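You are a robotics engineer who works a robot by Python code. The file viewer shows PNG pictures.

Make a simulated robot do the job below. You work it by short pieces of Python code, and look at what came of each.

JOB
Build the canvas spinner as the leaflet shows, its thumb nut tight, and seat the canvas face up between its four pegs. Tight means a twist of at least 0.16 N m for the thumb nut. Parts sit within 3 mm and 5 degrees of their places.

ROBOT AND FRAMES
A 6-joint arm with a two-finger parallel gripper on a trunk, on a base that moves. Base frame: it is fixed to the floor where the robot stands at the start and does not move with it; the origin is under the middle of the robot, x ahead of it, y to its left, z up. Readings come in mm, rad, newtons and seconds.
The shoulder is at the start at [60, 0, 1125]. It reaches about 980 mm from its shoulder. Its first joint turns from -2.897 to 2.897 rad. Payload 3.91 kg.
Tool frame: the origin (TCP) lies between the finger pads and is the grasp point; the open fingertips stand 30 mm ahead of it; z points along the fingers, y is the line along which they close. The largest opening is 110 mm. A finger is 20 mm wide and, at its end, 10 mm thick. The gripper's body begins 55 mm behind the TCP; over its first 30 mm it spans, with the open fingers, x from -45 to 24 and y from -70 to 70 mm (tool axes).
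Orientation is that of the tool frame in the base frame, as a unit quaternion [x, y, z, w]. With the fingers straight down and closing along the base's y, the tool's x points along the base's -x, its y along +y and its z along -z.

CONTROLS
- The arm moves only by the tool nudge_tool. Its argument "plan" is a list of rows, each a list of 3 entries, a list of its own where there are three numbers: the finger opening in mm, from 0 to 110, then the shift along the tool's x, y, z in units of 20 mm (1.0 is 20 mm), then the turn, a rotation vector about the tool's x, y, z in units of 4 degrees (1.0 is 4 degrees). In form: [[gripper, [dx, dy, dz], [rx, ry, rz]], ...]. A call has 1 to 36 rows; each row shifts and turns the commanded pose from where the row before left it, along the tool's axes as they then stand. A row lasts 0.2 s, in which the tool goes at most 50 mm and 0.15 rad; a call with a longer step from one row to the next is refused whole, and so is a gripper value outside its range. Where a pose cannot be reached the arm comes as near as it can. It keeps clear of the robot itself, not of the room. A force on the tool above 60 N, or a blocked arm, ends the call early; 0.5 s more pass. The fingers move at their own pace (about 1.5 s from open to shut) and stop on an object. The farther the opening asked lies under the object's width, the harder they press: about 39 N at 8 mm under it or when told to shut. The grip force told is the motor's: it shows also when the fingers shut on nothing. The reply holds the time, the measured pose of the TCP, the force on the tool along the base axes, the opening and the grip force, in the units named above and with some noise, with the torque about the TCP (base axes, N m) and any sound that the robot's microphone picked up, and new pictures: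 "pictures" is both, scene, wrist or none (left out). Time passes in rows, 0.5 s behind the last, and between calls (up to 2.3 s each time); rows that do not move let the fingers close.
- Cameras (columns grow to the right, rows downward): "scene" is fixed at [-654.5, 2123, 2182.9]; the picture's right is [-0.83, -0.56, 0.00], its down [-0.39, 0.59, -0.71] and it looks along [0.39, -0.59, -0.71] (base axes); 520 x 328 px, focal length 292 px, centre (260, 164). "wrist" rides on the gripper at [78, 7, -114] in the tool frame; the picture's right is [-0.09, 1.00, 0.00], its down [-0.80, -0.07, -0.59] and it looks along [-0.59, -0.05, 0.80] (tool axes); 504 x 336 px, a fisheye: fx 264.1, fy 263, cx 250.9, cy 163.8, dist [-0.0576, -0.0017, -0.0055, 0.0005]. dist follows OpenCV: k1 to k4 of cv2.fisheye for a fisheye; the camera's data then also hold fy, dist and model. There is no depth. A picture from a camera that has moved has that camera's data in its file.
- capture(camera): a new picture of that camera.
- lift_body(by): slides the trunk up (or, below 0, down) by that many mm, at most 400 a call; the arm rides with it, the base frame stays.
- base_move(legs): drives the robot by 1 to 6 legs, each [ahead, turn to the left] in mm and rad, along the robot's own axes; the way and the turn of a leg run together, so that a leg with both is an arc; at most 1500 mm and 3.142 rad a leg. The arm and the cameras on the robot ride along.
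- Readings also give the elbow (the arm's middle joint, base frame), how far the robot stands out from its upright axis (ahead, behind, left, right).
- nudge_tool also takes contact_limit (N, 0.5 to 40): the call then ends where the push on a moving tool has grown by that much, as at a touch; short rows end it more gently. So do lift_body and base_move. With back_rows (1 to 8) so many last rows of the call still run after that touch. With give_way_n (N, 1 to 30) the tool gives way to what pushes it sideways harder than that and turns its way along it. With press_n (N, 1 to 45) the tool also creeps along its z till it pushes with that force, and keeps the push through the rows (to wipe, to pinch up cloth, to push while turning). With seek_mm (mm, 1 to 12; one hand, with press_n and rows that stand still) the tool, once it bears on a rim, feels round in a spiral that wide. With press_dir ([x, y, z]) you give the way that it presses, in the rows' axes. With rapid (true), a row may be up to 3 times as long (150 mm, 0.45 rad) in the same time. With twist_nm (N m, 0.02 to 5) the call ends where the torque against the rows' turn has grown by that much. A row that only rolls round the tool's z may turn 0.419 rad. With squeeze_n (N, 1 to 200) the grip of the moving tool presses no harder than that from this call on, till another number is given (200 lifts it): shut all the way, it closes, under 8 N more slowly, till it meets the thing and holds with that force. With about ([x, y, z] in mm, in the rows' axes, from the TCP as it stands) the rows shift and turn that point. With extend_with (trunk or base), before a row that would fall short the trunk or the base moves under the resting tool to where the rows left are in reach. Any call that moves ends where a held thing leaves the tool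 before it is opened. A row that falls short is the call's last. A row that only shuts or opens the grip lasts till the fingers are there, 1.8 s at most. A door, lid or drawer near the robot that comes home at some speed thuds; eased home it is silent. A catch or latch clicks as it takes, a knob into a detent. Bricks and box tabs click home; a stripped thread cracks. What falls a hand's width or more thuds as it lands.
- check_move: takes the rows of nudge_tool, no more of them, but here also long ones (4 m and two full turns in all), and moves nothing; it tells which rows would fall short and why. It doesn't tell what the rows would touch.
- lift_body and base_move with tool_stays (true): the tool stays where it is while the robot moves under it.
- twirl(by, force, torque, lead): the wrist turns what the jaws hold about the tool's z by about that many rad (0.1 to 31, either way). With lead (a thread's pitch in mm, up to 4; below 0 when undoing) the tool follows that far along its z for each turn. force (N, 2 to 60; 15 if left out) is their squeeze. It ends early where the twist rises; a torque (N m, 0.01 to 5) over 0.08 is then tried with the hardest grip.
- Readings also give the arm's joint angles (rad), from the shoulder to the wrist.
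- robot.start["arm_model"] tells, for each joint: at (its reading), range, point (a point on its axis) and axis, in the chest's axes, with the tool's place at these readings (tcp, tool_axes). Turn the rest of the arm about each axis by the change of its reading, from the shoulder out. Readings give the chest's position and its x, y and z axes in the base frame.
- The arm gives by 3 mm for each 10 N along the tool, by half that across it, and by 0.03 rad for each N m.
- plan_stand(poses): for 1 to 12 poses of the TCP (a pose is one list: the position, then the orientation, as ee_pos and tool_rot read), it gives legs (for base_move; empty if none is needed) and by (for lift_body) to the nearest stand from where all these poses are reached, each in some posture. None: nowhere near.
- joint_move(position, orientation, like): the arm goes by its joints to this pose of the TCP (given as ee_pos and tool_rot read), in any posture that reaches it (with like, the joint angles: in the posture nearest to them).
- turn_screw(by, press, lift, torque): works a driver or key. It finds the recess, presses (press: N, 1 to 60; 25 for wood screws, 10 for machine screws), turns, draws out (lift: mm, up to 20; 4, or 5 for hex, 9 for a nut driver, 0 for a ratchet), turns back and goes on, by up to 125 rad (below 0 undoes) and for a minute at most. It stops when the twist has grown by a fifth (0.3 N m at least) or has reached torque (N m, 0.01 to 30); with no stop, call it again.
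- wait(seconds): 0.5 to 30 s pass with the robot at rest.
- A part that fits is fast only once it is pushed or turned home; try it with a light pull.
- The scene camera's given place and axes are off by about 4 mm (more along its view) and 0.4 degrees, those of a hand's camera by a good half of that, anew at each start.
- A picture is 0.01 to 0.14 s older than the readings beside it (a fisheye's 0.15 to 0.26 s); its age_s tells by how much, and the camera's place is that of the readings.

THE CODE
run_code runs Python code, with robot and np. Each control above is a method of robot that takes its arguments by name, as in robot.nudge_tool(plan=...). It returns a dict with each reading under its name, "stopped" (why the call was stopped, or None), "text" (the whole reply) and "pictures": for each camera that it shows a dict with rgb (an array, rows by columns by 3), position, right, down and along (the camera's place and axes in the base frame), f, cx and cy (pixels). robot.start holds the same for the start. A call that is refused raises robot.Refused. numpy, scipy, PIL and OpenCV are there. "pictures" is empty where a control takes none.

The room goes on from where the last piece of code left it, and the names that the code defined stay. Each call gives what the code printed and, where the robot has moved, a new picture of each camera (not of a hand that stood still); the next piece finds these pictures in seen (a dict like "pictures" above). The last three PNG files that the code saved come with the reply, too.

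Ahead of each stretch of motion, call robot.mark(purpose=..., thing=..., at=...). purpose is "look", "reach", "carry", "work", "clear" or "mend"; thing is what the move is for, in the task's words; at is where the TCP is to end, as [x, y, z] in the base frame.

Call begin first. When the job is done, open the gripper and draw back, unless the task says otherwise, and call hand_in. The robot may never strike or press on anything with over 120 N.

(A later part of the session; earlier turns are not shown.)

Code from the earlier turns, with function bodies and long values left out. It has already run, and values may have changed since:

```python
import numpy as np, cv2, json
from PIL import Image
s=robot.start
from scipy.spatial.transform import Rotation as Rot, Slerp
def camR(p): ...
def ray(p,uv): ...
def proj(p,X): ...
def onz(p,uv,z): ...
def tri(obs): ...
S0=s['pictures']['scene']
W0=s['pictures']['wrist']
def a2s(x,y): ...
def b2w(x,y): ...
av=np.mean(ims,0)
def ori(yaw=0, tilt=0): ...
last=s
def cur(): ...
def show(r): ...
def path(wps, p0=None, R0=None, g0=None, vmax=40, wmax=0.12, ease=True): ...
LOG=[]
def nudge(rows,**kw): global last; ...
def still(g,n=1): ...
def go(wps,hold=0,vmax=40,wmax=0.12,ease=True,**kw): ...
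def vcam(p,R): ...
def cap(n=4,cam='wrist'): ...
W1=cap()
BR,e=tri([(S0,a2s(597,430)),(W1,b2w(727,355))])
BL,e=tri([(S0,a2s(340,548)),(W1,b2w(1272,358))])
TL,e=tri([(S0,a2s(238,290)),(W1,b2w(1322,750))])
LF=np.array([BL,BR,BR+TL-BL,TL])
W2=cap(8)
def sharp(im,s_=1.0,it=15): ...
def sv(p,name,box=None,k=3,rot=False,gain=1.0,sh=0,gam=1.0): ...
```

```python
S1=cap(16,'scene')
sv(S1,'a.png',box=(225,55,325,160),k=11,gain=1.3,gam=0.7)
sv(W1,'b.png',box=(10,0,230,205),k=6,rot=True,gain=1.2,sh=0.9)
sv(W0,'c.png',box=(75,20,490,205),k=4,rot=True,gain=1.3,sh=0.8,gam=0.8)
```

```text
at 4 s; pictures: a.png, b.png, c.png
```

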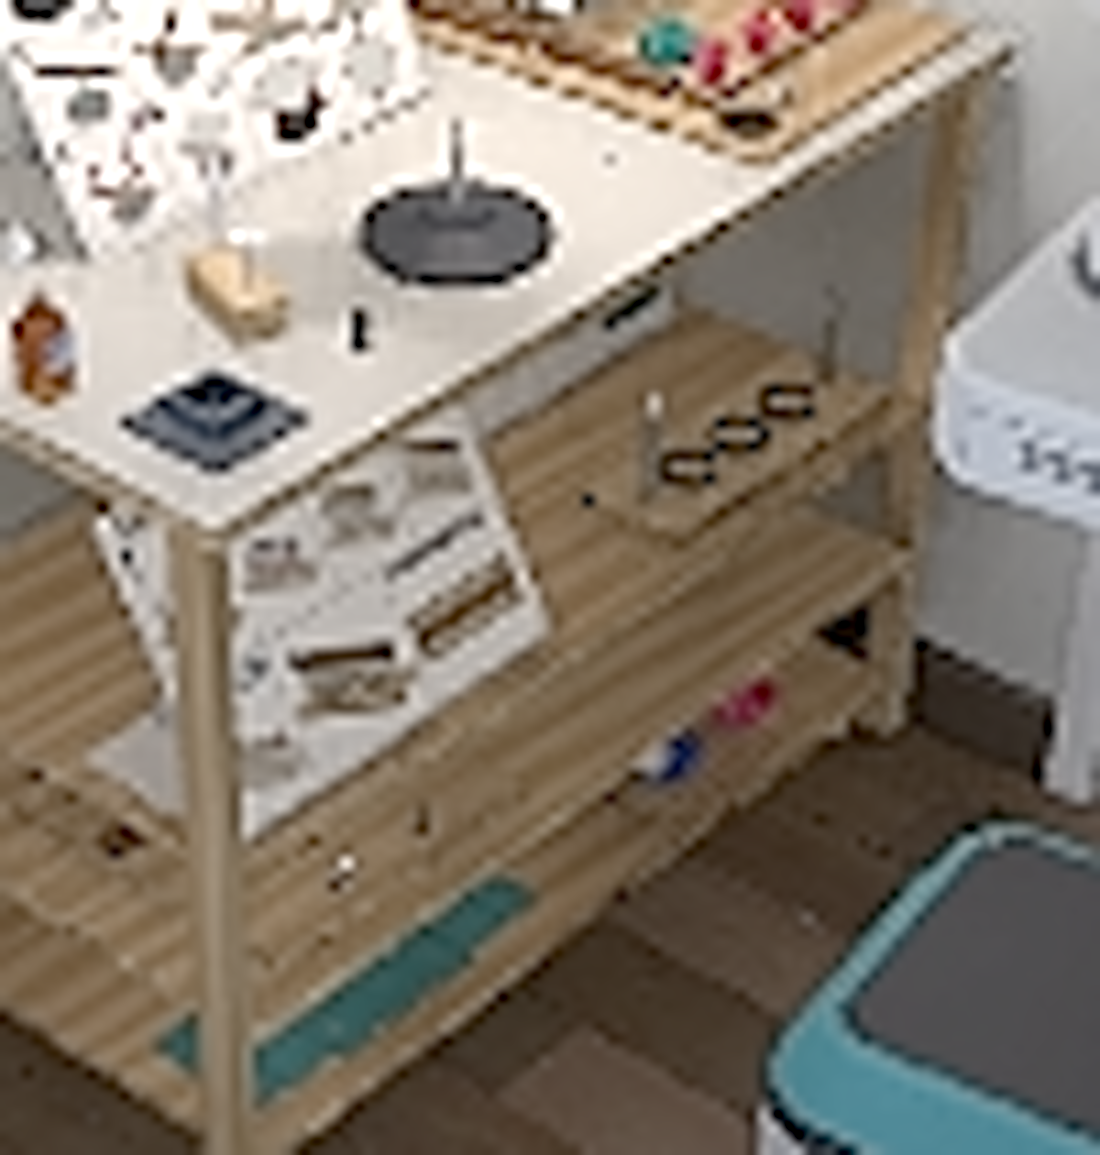

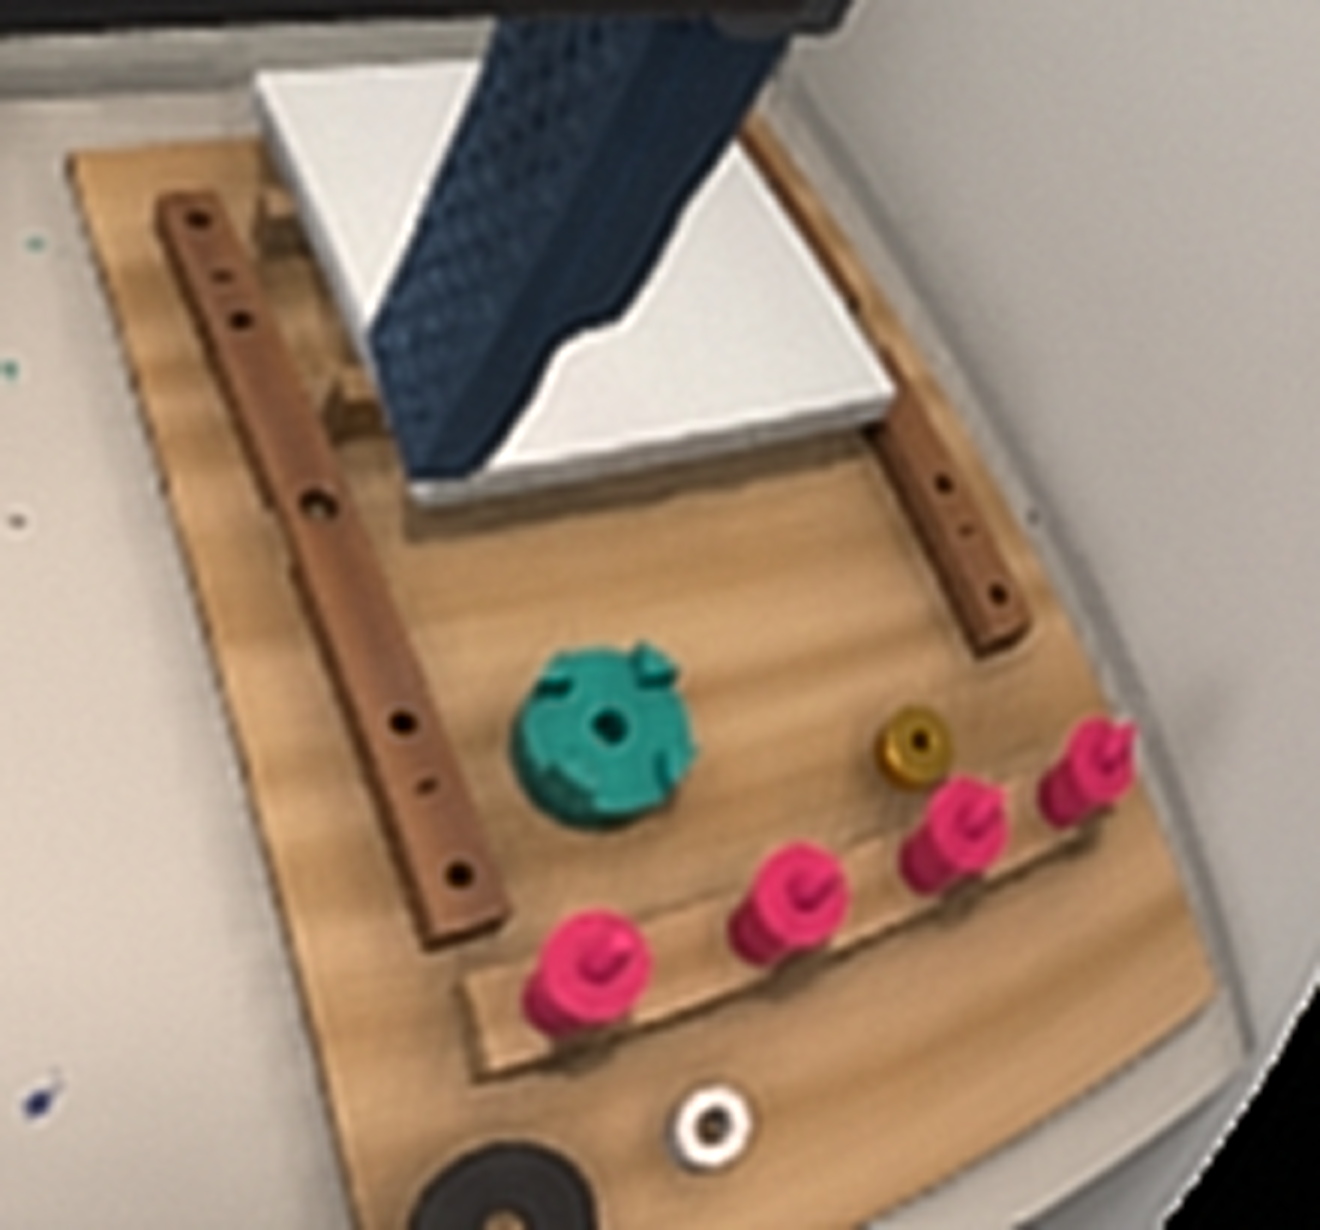

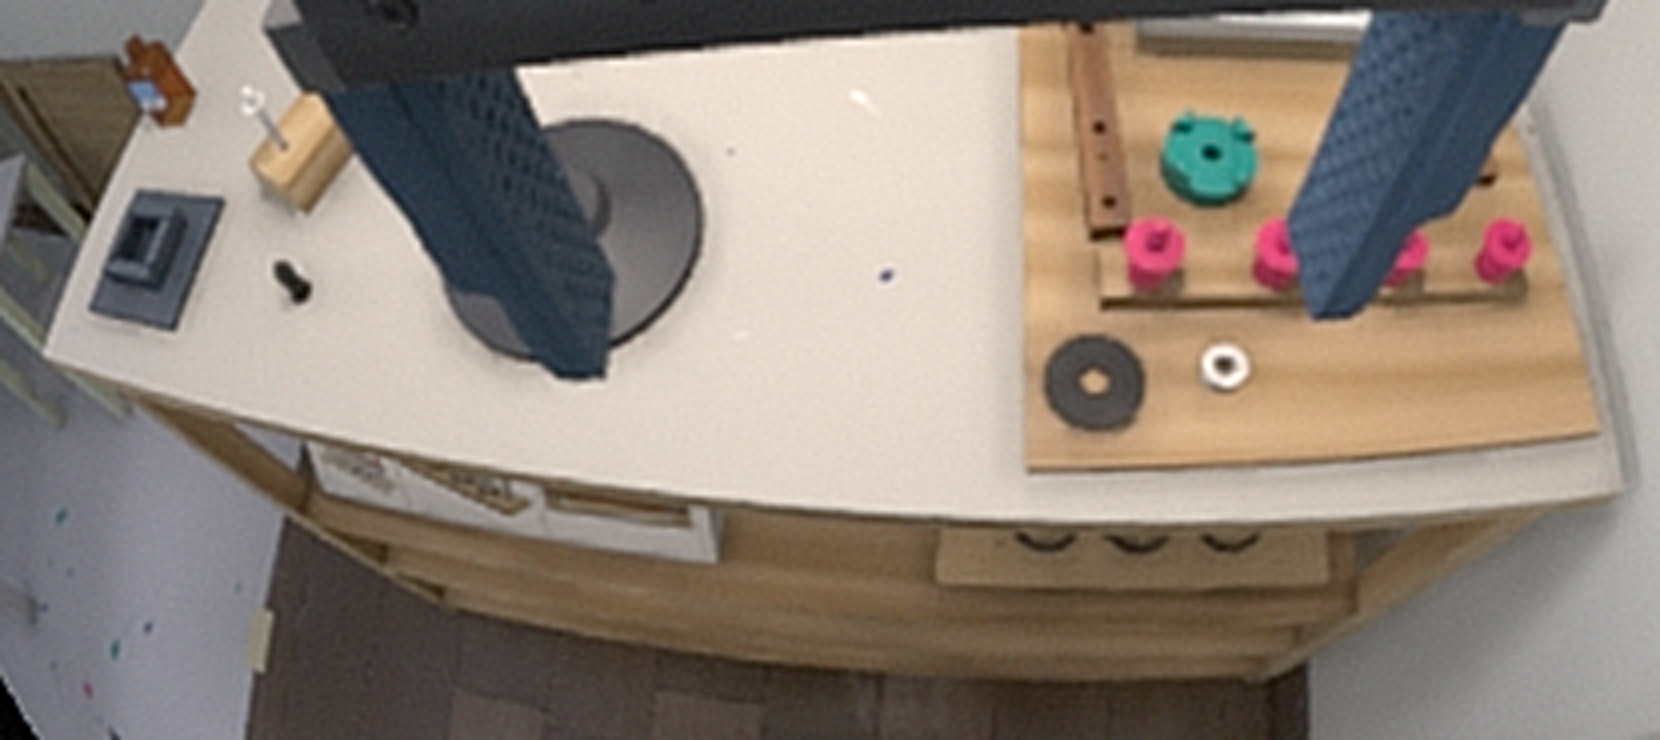

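```python
S0a=dict(S0); S0a['rgb']=av
def ortho(p,O,U,V,nu,nv,res,sh=0.8):
    im=p['rgb'].astype(np.float32)
    if sh: im=sharp(im,sh)
    uu,vv=np.meshgrid(np.arange(nu)*res,np.arange(nv)*res)
    X=np.array(O)+uu[...,None]*np.array(U)+vv[...,None]*np.array(V)
    m=proj(p,X).astype(np.float32)
    return cv2.remap(im,m[...,0],m[...,1],cv2.INTER_CUBIC)
def w8(im,name,gain=1.0,gam=1.0): Image.fromarray((255*(np.clip(im*gain,0,255)/255)**gam).astype(np.uint8)).save(name)
sv(S0a,'a.png',box=(198,55,250,100),k=22,gain=1.0)
sv(W1,'b.png',box=(280,0,504,150),k=7,rot=True,gain=1.3,sh=0.9)
sv(W2,'c.png',box=(380,0,504,120),k=9,rot=True,gain=1.3,sh=0.9)
print(tri([(W1,(445-113/8-.5,205-525/8-.5)),(W2,(425-145/7-.5,175-1132/7-.5))]))
```

```text
(array([971.3, 212.9, 842.3]), [0.43, 0.6])
at 4 s; pictures: a.png, b.png, c.png
```

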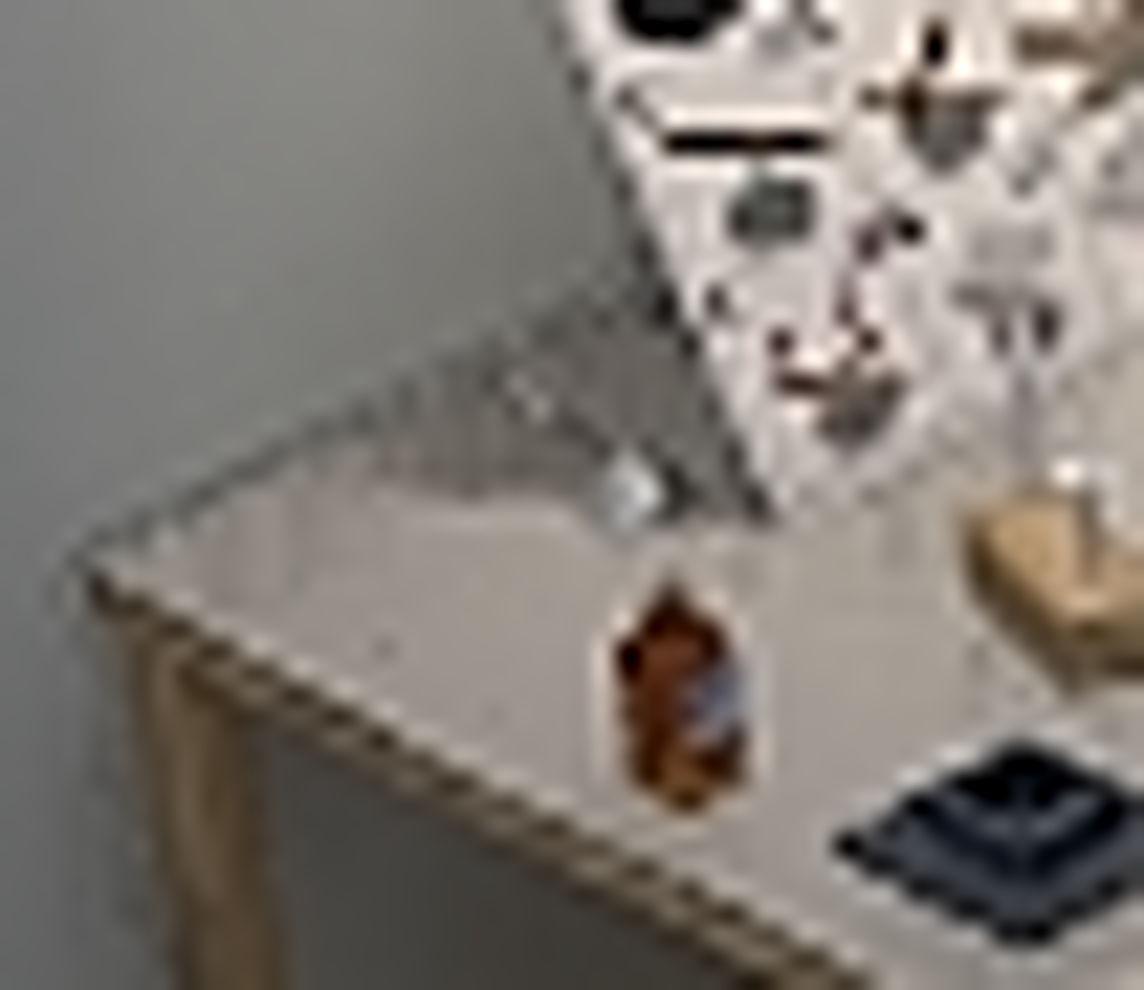

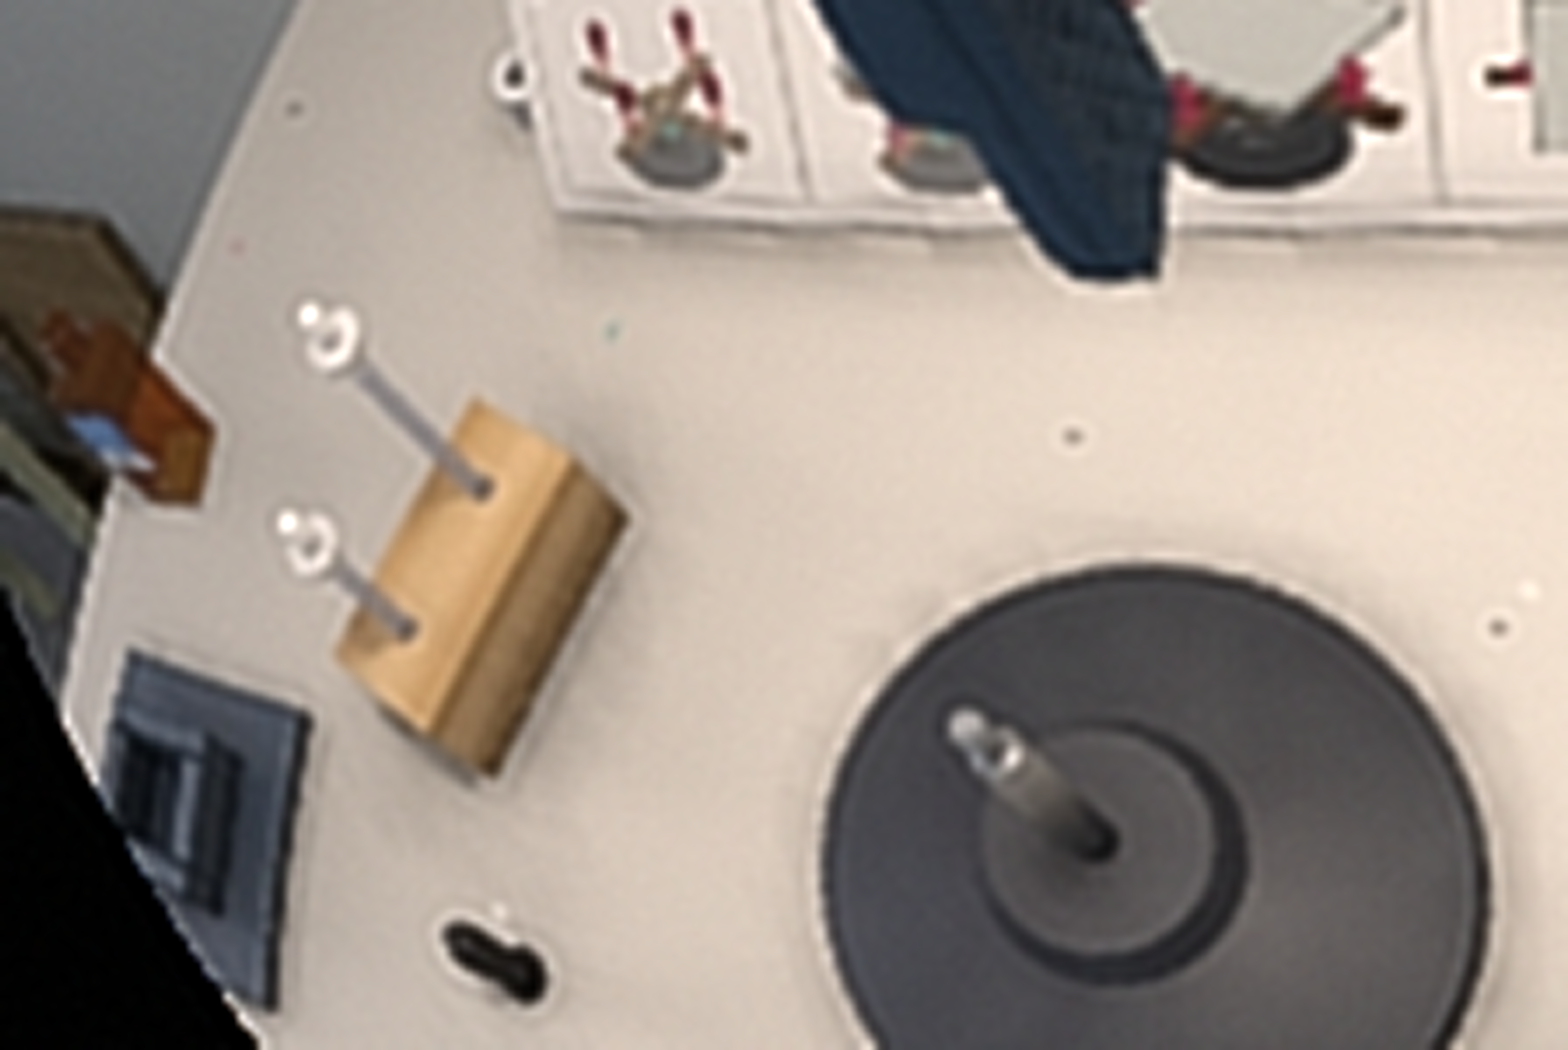

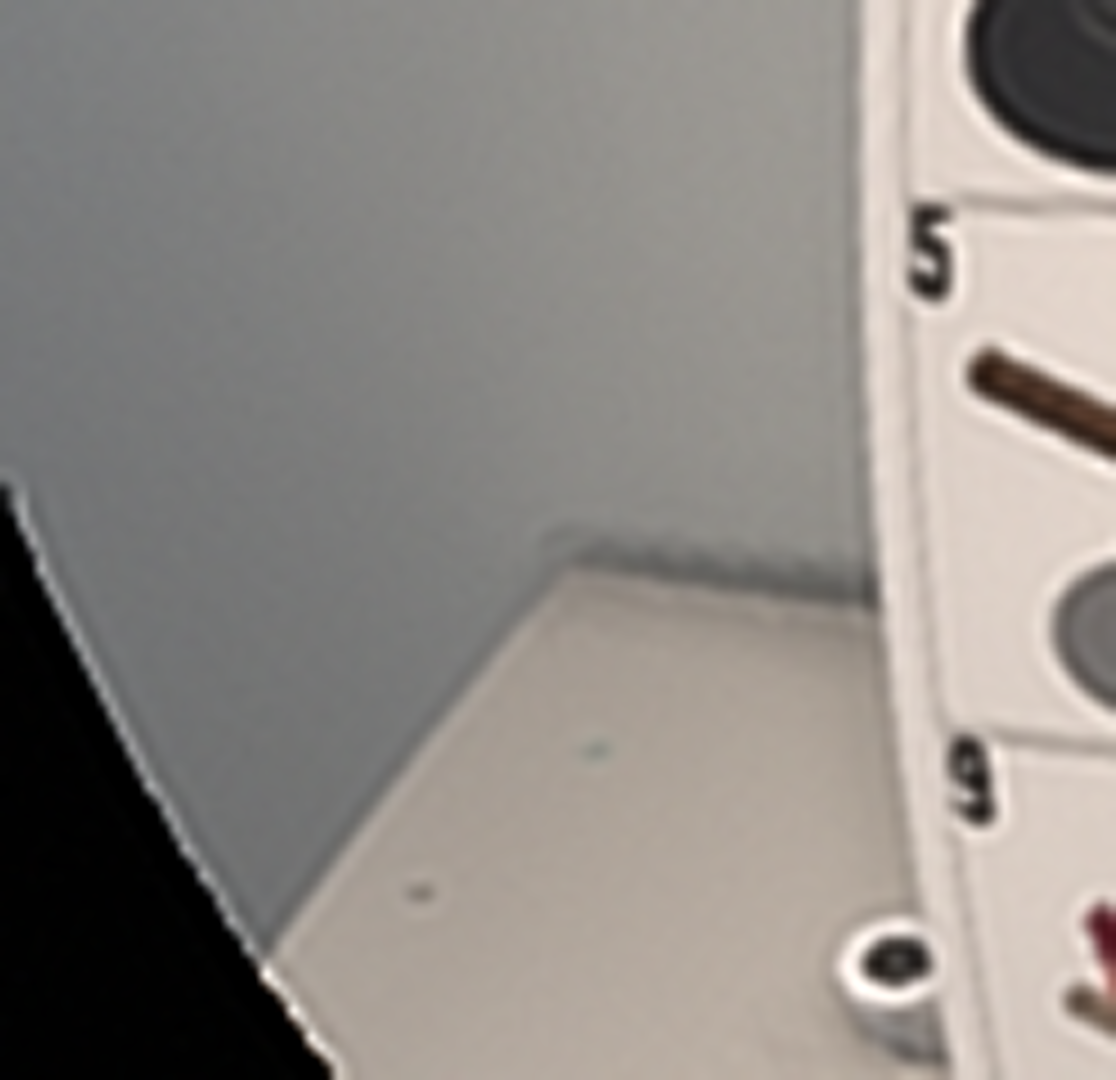

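```python
def top(p,z,x0,x1,y0,y1,res,sh=0.8):
    # image: up=+x, left=+y
    return ortho(p,(x1,y1,z),(0,-1,0),(-1,0,0),int((y1-y0)/res),int((x1-x0)/res),res,sh)
A=top(W0,808,460,1060,-680,-220,0.6); B=top(W1,808,460,1060,-680,-220,0.6)
w8(np.hstack([A,B]),'a.png',1.2)
A=top(W0,808,510,760,-440,-240,0.25); B=top(W1,808,510,760,-440,-240,0.25)
w8(np.hstack([A,B]),'b.png',1.2,0.8)
```

```text
at 4 s; pictures: a.png, b.png
```

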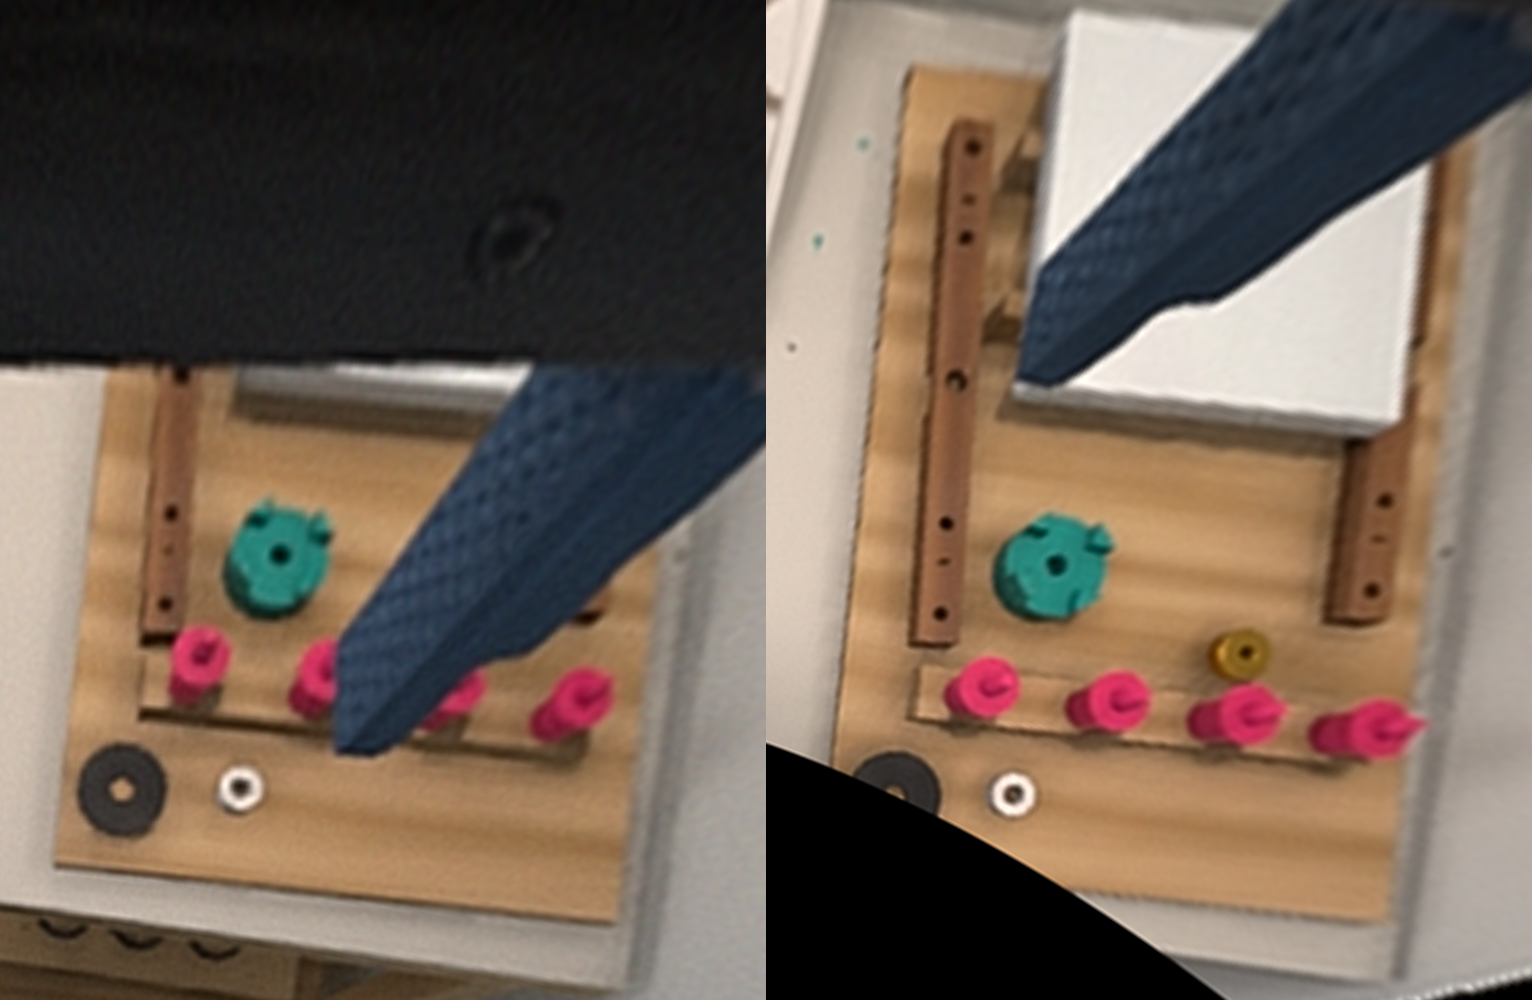

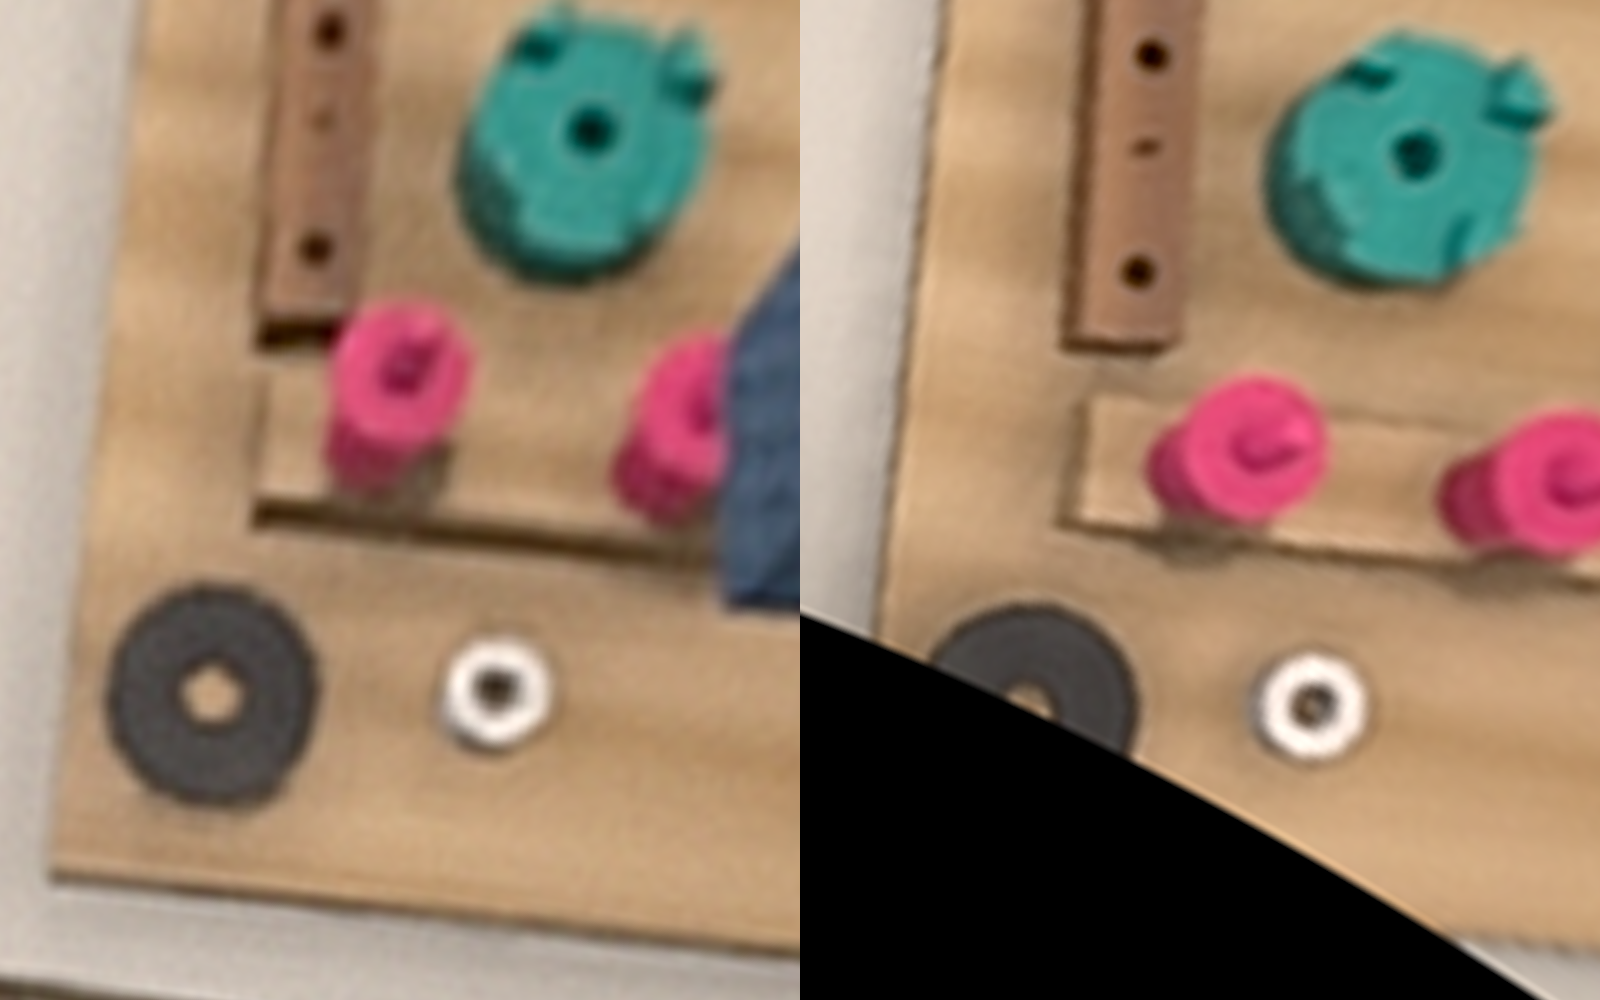

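```python
robot.mark(purpose='look',thing='leaflet step 4',at=[800,-160,1050])
r=go([((800,-160,1045),ori(-12,42),110)],pictures='wrist')
W3=cap(8); sv(W3,'a.png',box=(40,0,440,205),k=4,rot=True,gain=1.1,sh=0.8)
sv(W3,'b.png',box=(190,60,330,200),k=8,rot=True,gain=1.1,sh=0.8)
```

```text
{'stopped': None, 't': 6.1, 'ee_pos': [798.3, -159.4, 1043.3], 'tool_rot': [0.101, 0.928, -0.037, 0.357], 'contact_force': [0.1, 0.4, -0.3], 'wrist_torque': [0.01, -0.04, -0.03], 'width': 110.3, 'grasp_force': 0.2, 'joint angles': [0.213, 0.75, 0.0, 1.477, 0.014, 0.178, -0.01]}
  > joints allow a turn about the tool's z of: [2.967, -2.967]
at 6 s; pictures: scene, wrist, a.png, b.png
```

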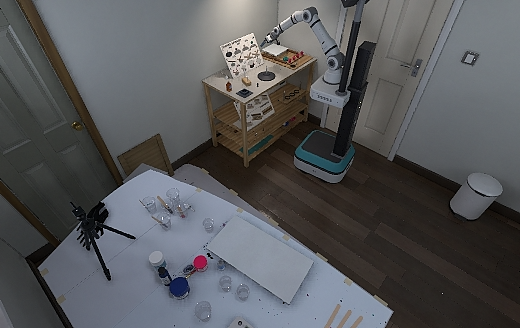

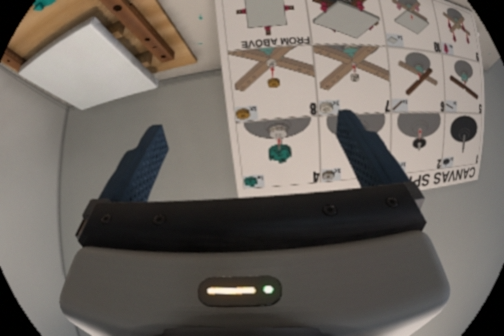

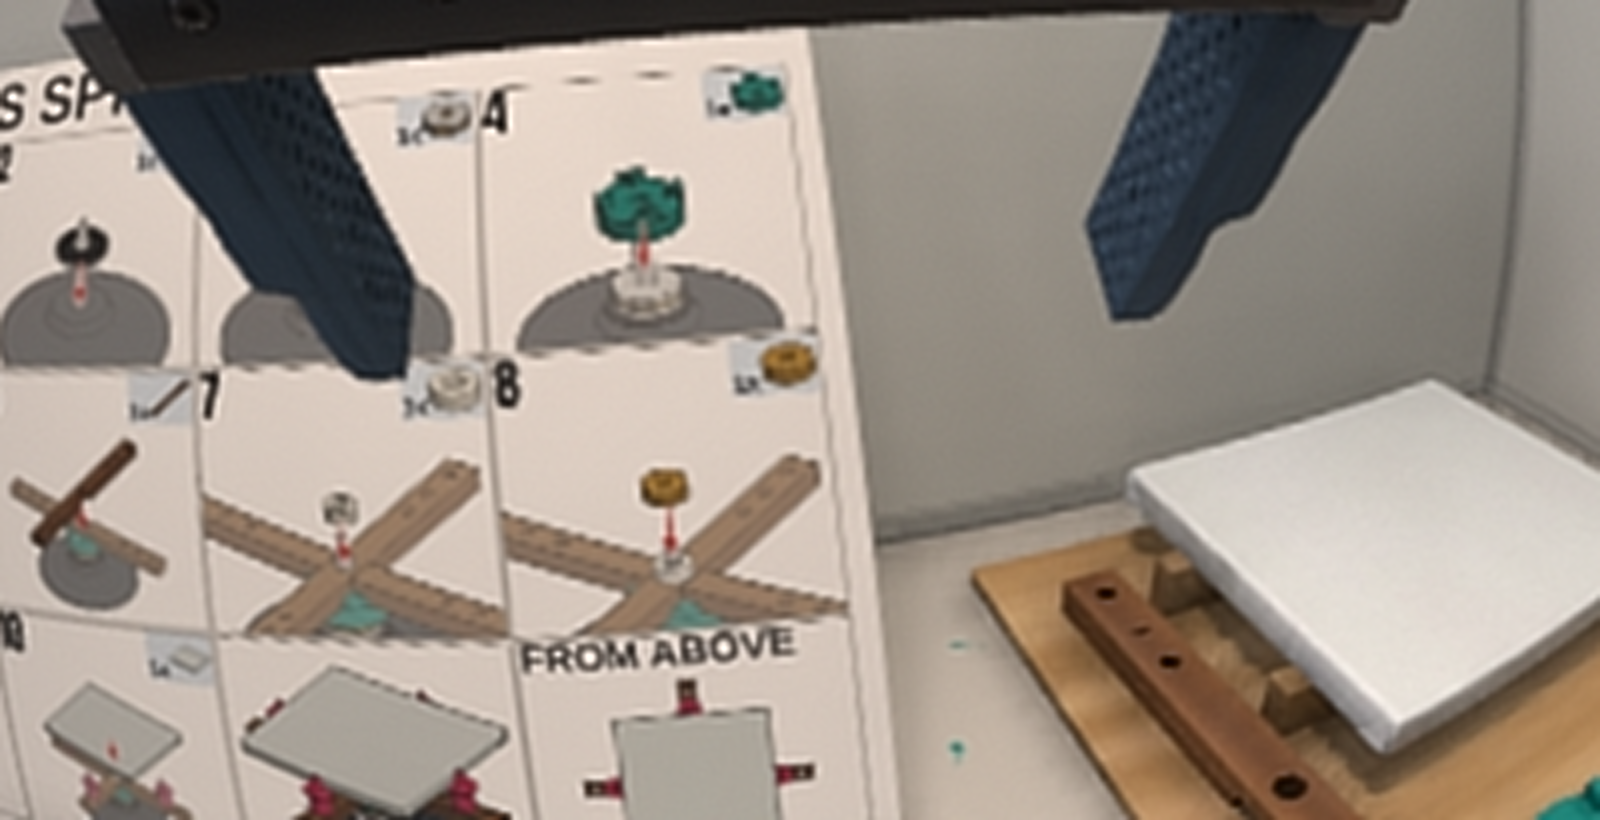

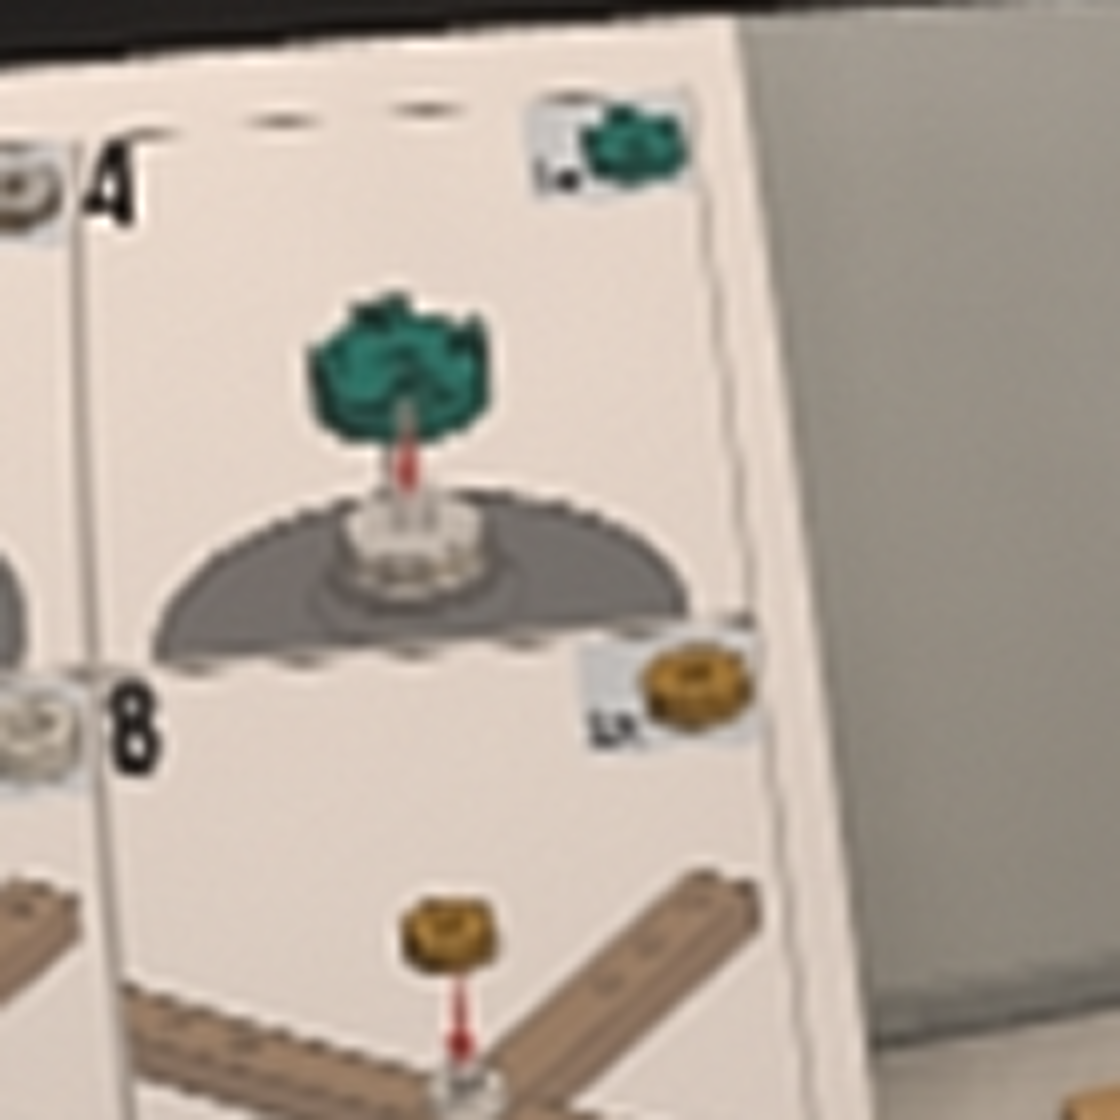

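```python
AM=s['arm_model']; JI=[0,1,3,4,5,6]
def fk(q,chest=None):
    p=np.array(AM['tcp'],float); R=np.array(AM['tool_axes'],float).T
    for j in JI[::-1]:
        a=np.array(AM['axis'][j]);a=a/np.linalg.norm(a); o=np.array(AM['point'][j])
        M=Rot.from_rotvec(a*(q[j]-AM['at'][j])).as_matrix()
        p=o+M@(p-o); R=M@R
    return p+np.array(last['chest position'] if chest is None else chest),Rot.from_matrix(R)
def ik(p,R,q0):
    q=np.array(q0,float)
    for it in range(30):
        p0,R0=fk(q); e=np.r_[(p-p0)/300,(R*R0.inv()).as_rotvec()]
        if np.linalg.norm(e)<1e-4: break
        J=np.zeros((6,6))
        for i,j in enumerate(JI):
            q2=q.copy();q2[j]+=1e-4;p1,R1=fk(q2);J[:,i]=np.r_[(p1-p0)/300,(R1*R0.inv()).as_rotvec()]/1e-4
        dq=np.linalg.solve(J.T@J+1e-5*np.eye(6),J.T@e); q[JI]+=np.clip(dq,-.3,.3)
    return q
def sim(rows,every=2):
    p,R=cur(); q=last['joint angles']
    for i,(g,d,rv) in enumerate(rows):
        p=p+R.apply(np.array(d)*20); R=R*Rot.from_rotvec(np.radians(np.array(rv)*4)); q=ik(p,R,q)
        if i%every==0 or i==len(rows)-1: print(i,p.round(0),np.round(q[JI],2).tolist())
for r_ in LOG: print(fk(r_['joint angles'],r_['chest position'])[0],r_['ee_pos'],r_['chest position'])
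sim(path([((540,-280,900),ori(-25,25),80)]))
print(proj(vcam((540,-280,900),ori(-25,25)),[(585,-293,815),(715,-383,820),(583,-361,815),(660,-500,820),(900,-470,850)]))
```

```text
[ 662.1 -149.9 1117.9] [661.6, -149.1, 1118.6] [0.1, -1.1, 1124.8]
[ 816.3   -2.3 1076.8] [816.9, -2.2, 1077.9] [0.1, -1.1, 1124.8]
[ 797.5 -160.  1044.2] [798.3, -159.4, 1043.3] [0.3, -1.1, 1124.7]
0 [ 787. -165. 1037.] [0.22, 0.74, 1.51, 0.01, 0.17, -0.0]
2 [ 732. -190. 1007.] [0.28, 0.7, 1.67, 0.09, 0.12, -0.09]
4 [ 669. -220.  972.] [0.35, 0.67, 1.82, 0.32, 0.07, -0.34]
6 [ 606. -249.  937.] [0.44, 0.67, 1.94, 0.99, 0.04, -1.03]
8 [ 551. -275.  906.] [0.52, 0.69, 2.02, 1.81, 0.04, -1.9]
9 [ 540. -280.  900.] [0.54, 0.69, 2.03, 1.93, 0.05, -2.02]
[[260.   93.6]
 [246.2 179. ]
 [195.9 119.2]
 [157.  184.1]
 [256.1 234.8]]
at 6 s; pictures: none, as the robot has not moved
```

```python
wp=[((660,-225,990),ori(-18,22),100),((525,-275,890),ori(-18,10),100)]
sim(path(wp))
print(proj(vcam(*wp[-1][:2]),[(585,-293,815),(715,-383,820),(583,-361,815),(660,-500,820),(900,-470,850)]))
robot.mark(purpose='reach',thing='black disc',at=[525,-275,890])
r=go(wp,pictures='wrist')
W4=cap(8); sv(W4,'a.png',box=(100,40,400,205),k=5,rot=True,gain=1.1,sh=0.8,gam=0.85)
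```

```text
0 [ 787. -165. 1040.] [0.22, 0.74, 1.5, 0.02, 0.2, -0.01]
2 [ 731. -193. 1022.] [0.28, 0.69, 1.6, 0.06, 0.29, -0.07]
4 [ 670. -221.  995.] [0.35, 0.67, 1.69, 0.05, 0.38, -0.09]
6 [ 611. -245.  961.] [0.43, 0.66, 1.79, 0.09, 0.38, -0.2]
8 [ 555. -265.  917.] [0.51, 0.69, 1.88, 0.12, 0.35, -0.3]
10 [ 525. -275.  890.] [0.55, 0.73, 1.91, 0.12, 0.33, -0.35]
[[257.2 143.3]
 [231.1 232.8]
 [191.3 163.2]
 [140.5 227.7]
 [233.7 292.7]]
{'stopped': None, 't': 8.7, 'ee_pos': [524.3, -276.5, 890.7], 'tool_rot': [0.155, 0.984, -0.013, 0.085], 'contact_force': [-1.0, -0.1, 0.4], 'wrist_torque': [0.0, 0.02, 0.02], 'width': 100.2, 'grasp_force': 0.0, 'joint angles': [0.555, 0.728, 0.0, 1.909, 0.127, 0.339, -0.361]}
  > joints allow a turn about the tool's z of: [3.316, -2.618]
at 9 s; pictures: scene, wrist, a.png
```

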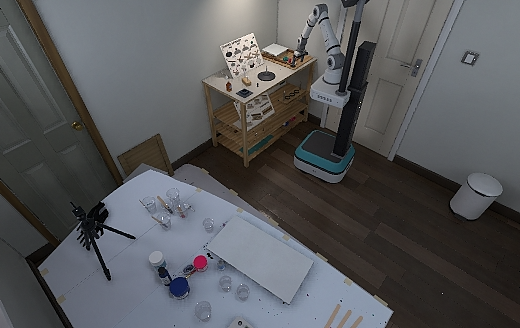

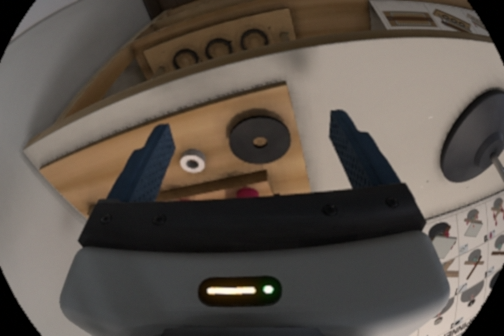

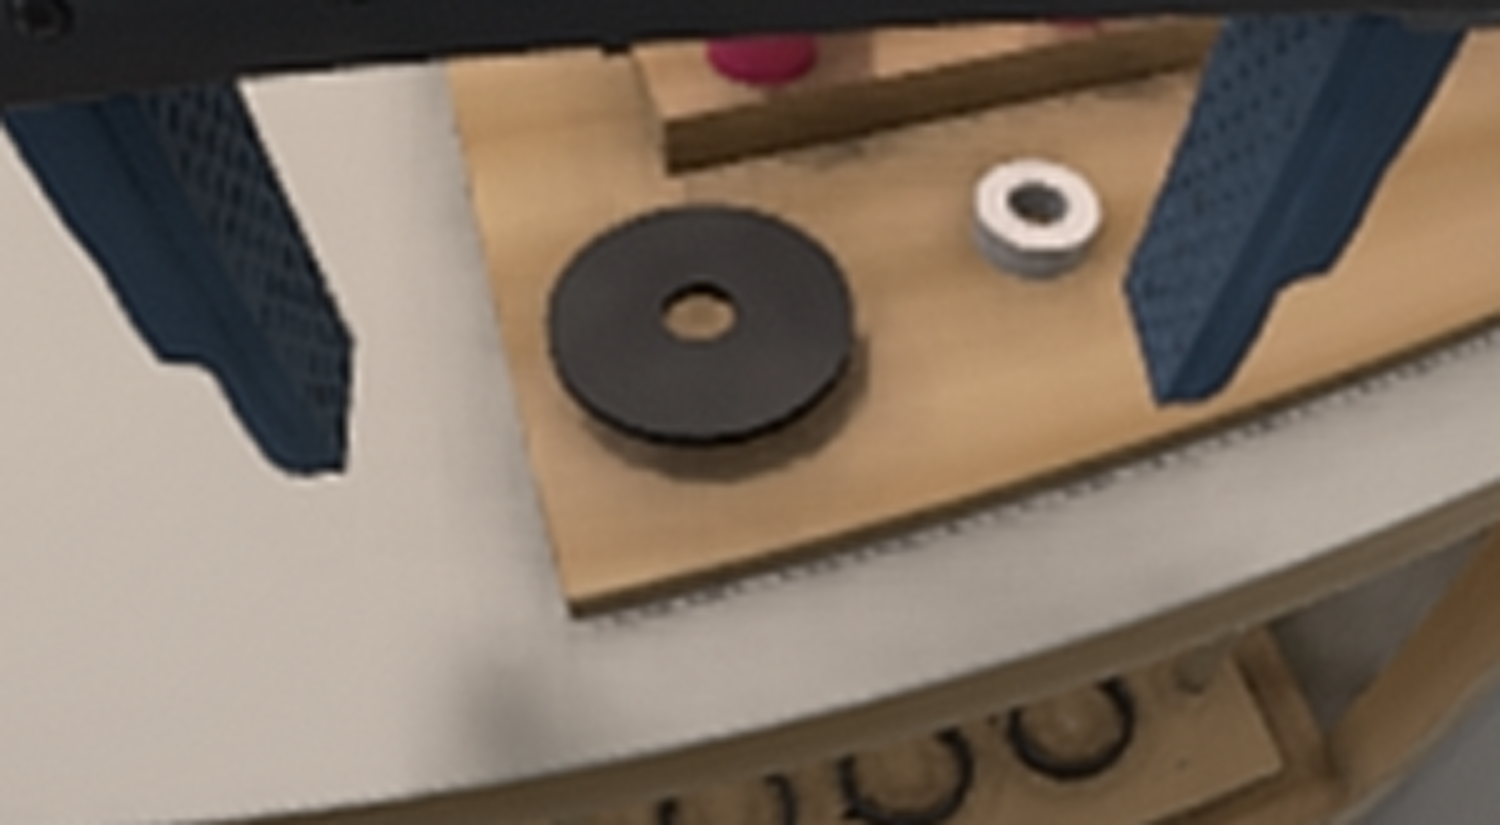

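```python
ims=[top(p,806,440,1180,-700,520,1.5) for p in (W0,W1,W2,W3,W4,S0a)]
w8(np.vstack([np.hstack(ims[:2]),np.hstack(ims[2:4]),np.hstack(ims[4:])]),'a.png',1.15,0.9)
sv(W4,'b.png',k=3,rot=True,gain=1.5,sh=0.8,gam=0.75)
sv(W3,'c.png',box=(0,0,230,120),k=7,rot=True,gain=1.3,sh=0.8,gam=0.75)
```

```text
at 9 s; pictures: a.png, b.png, c.png
```

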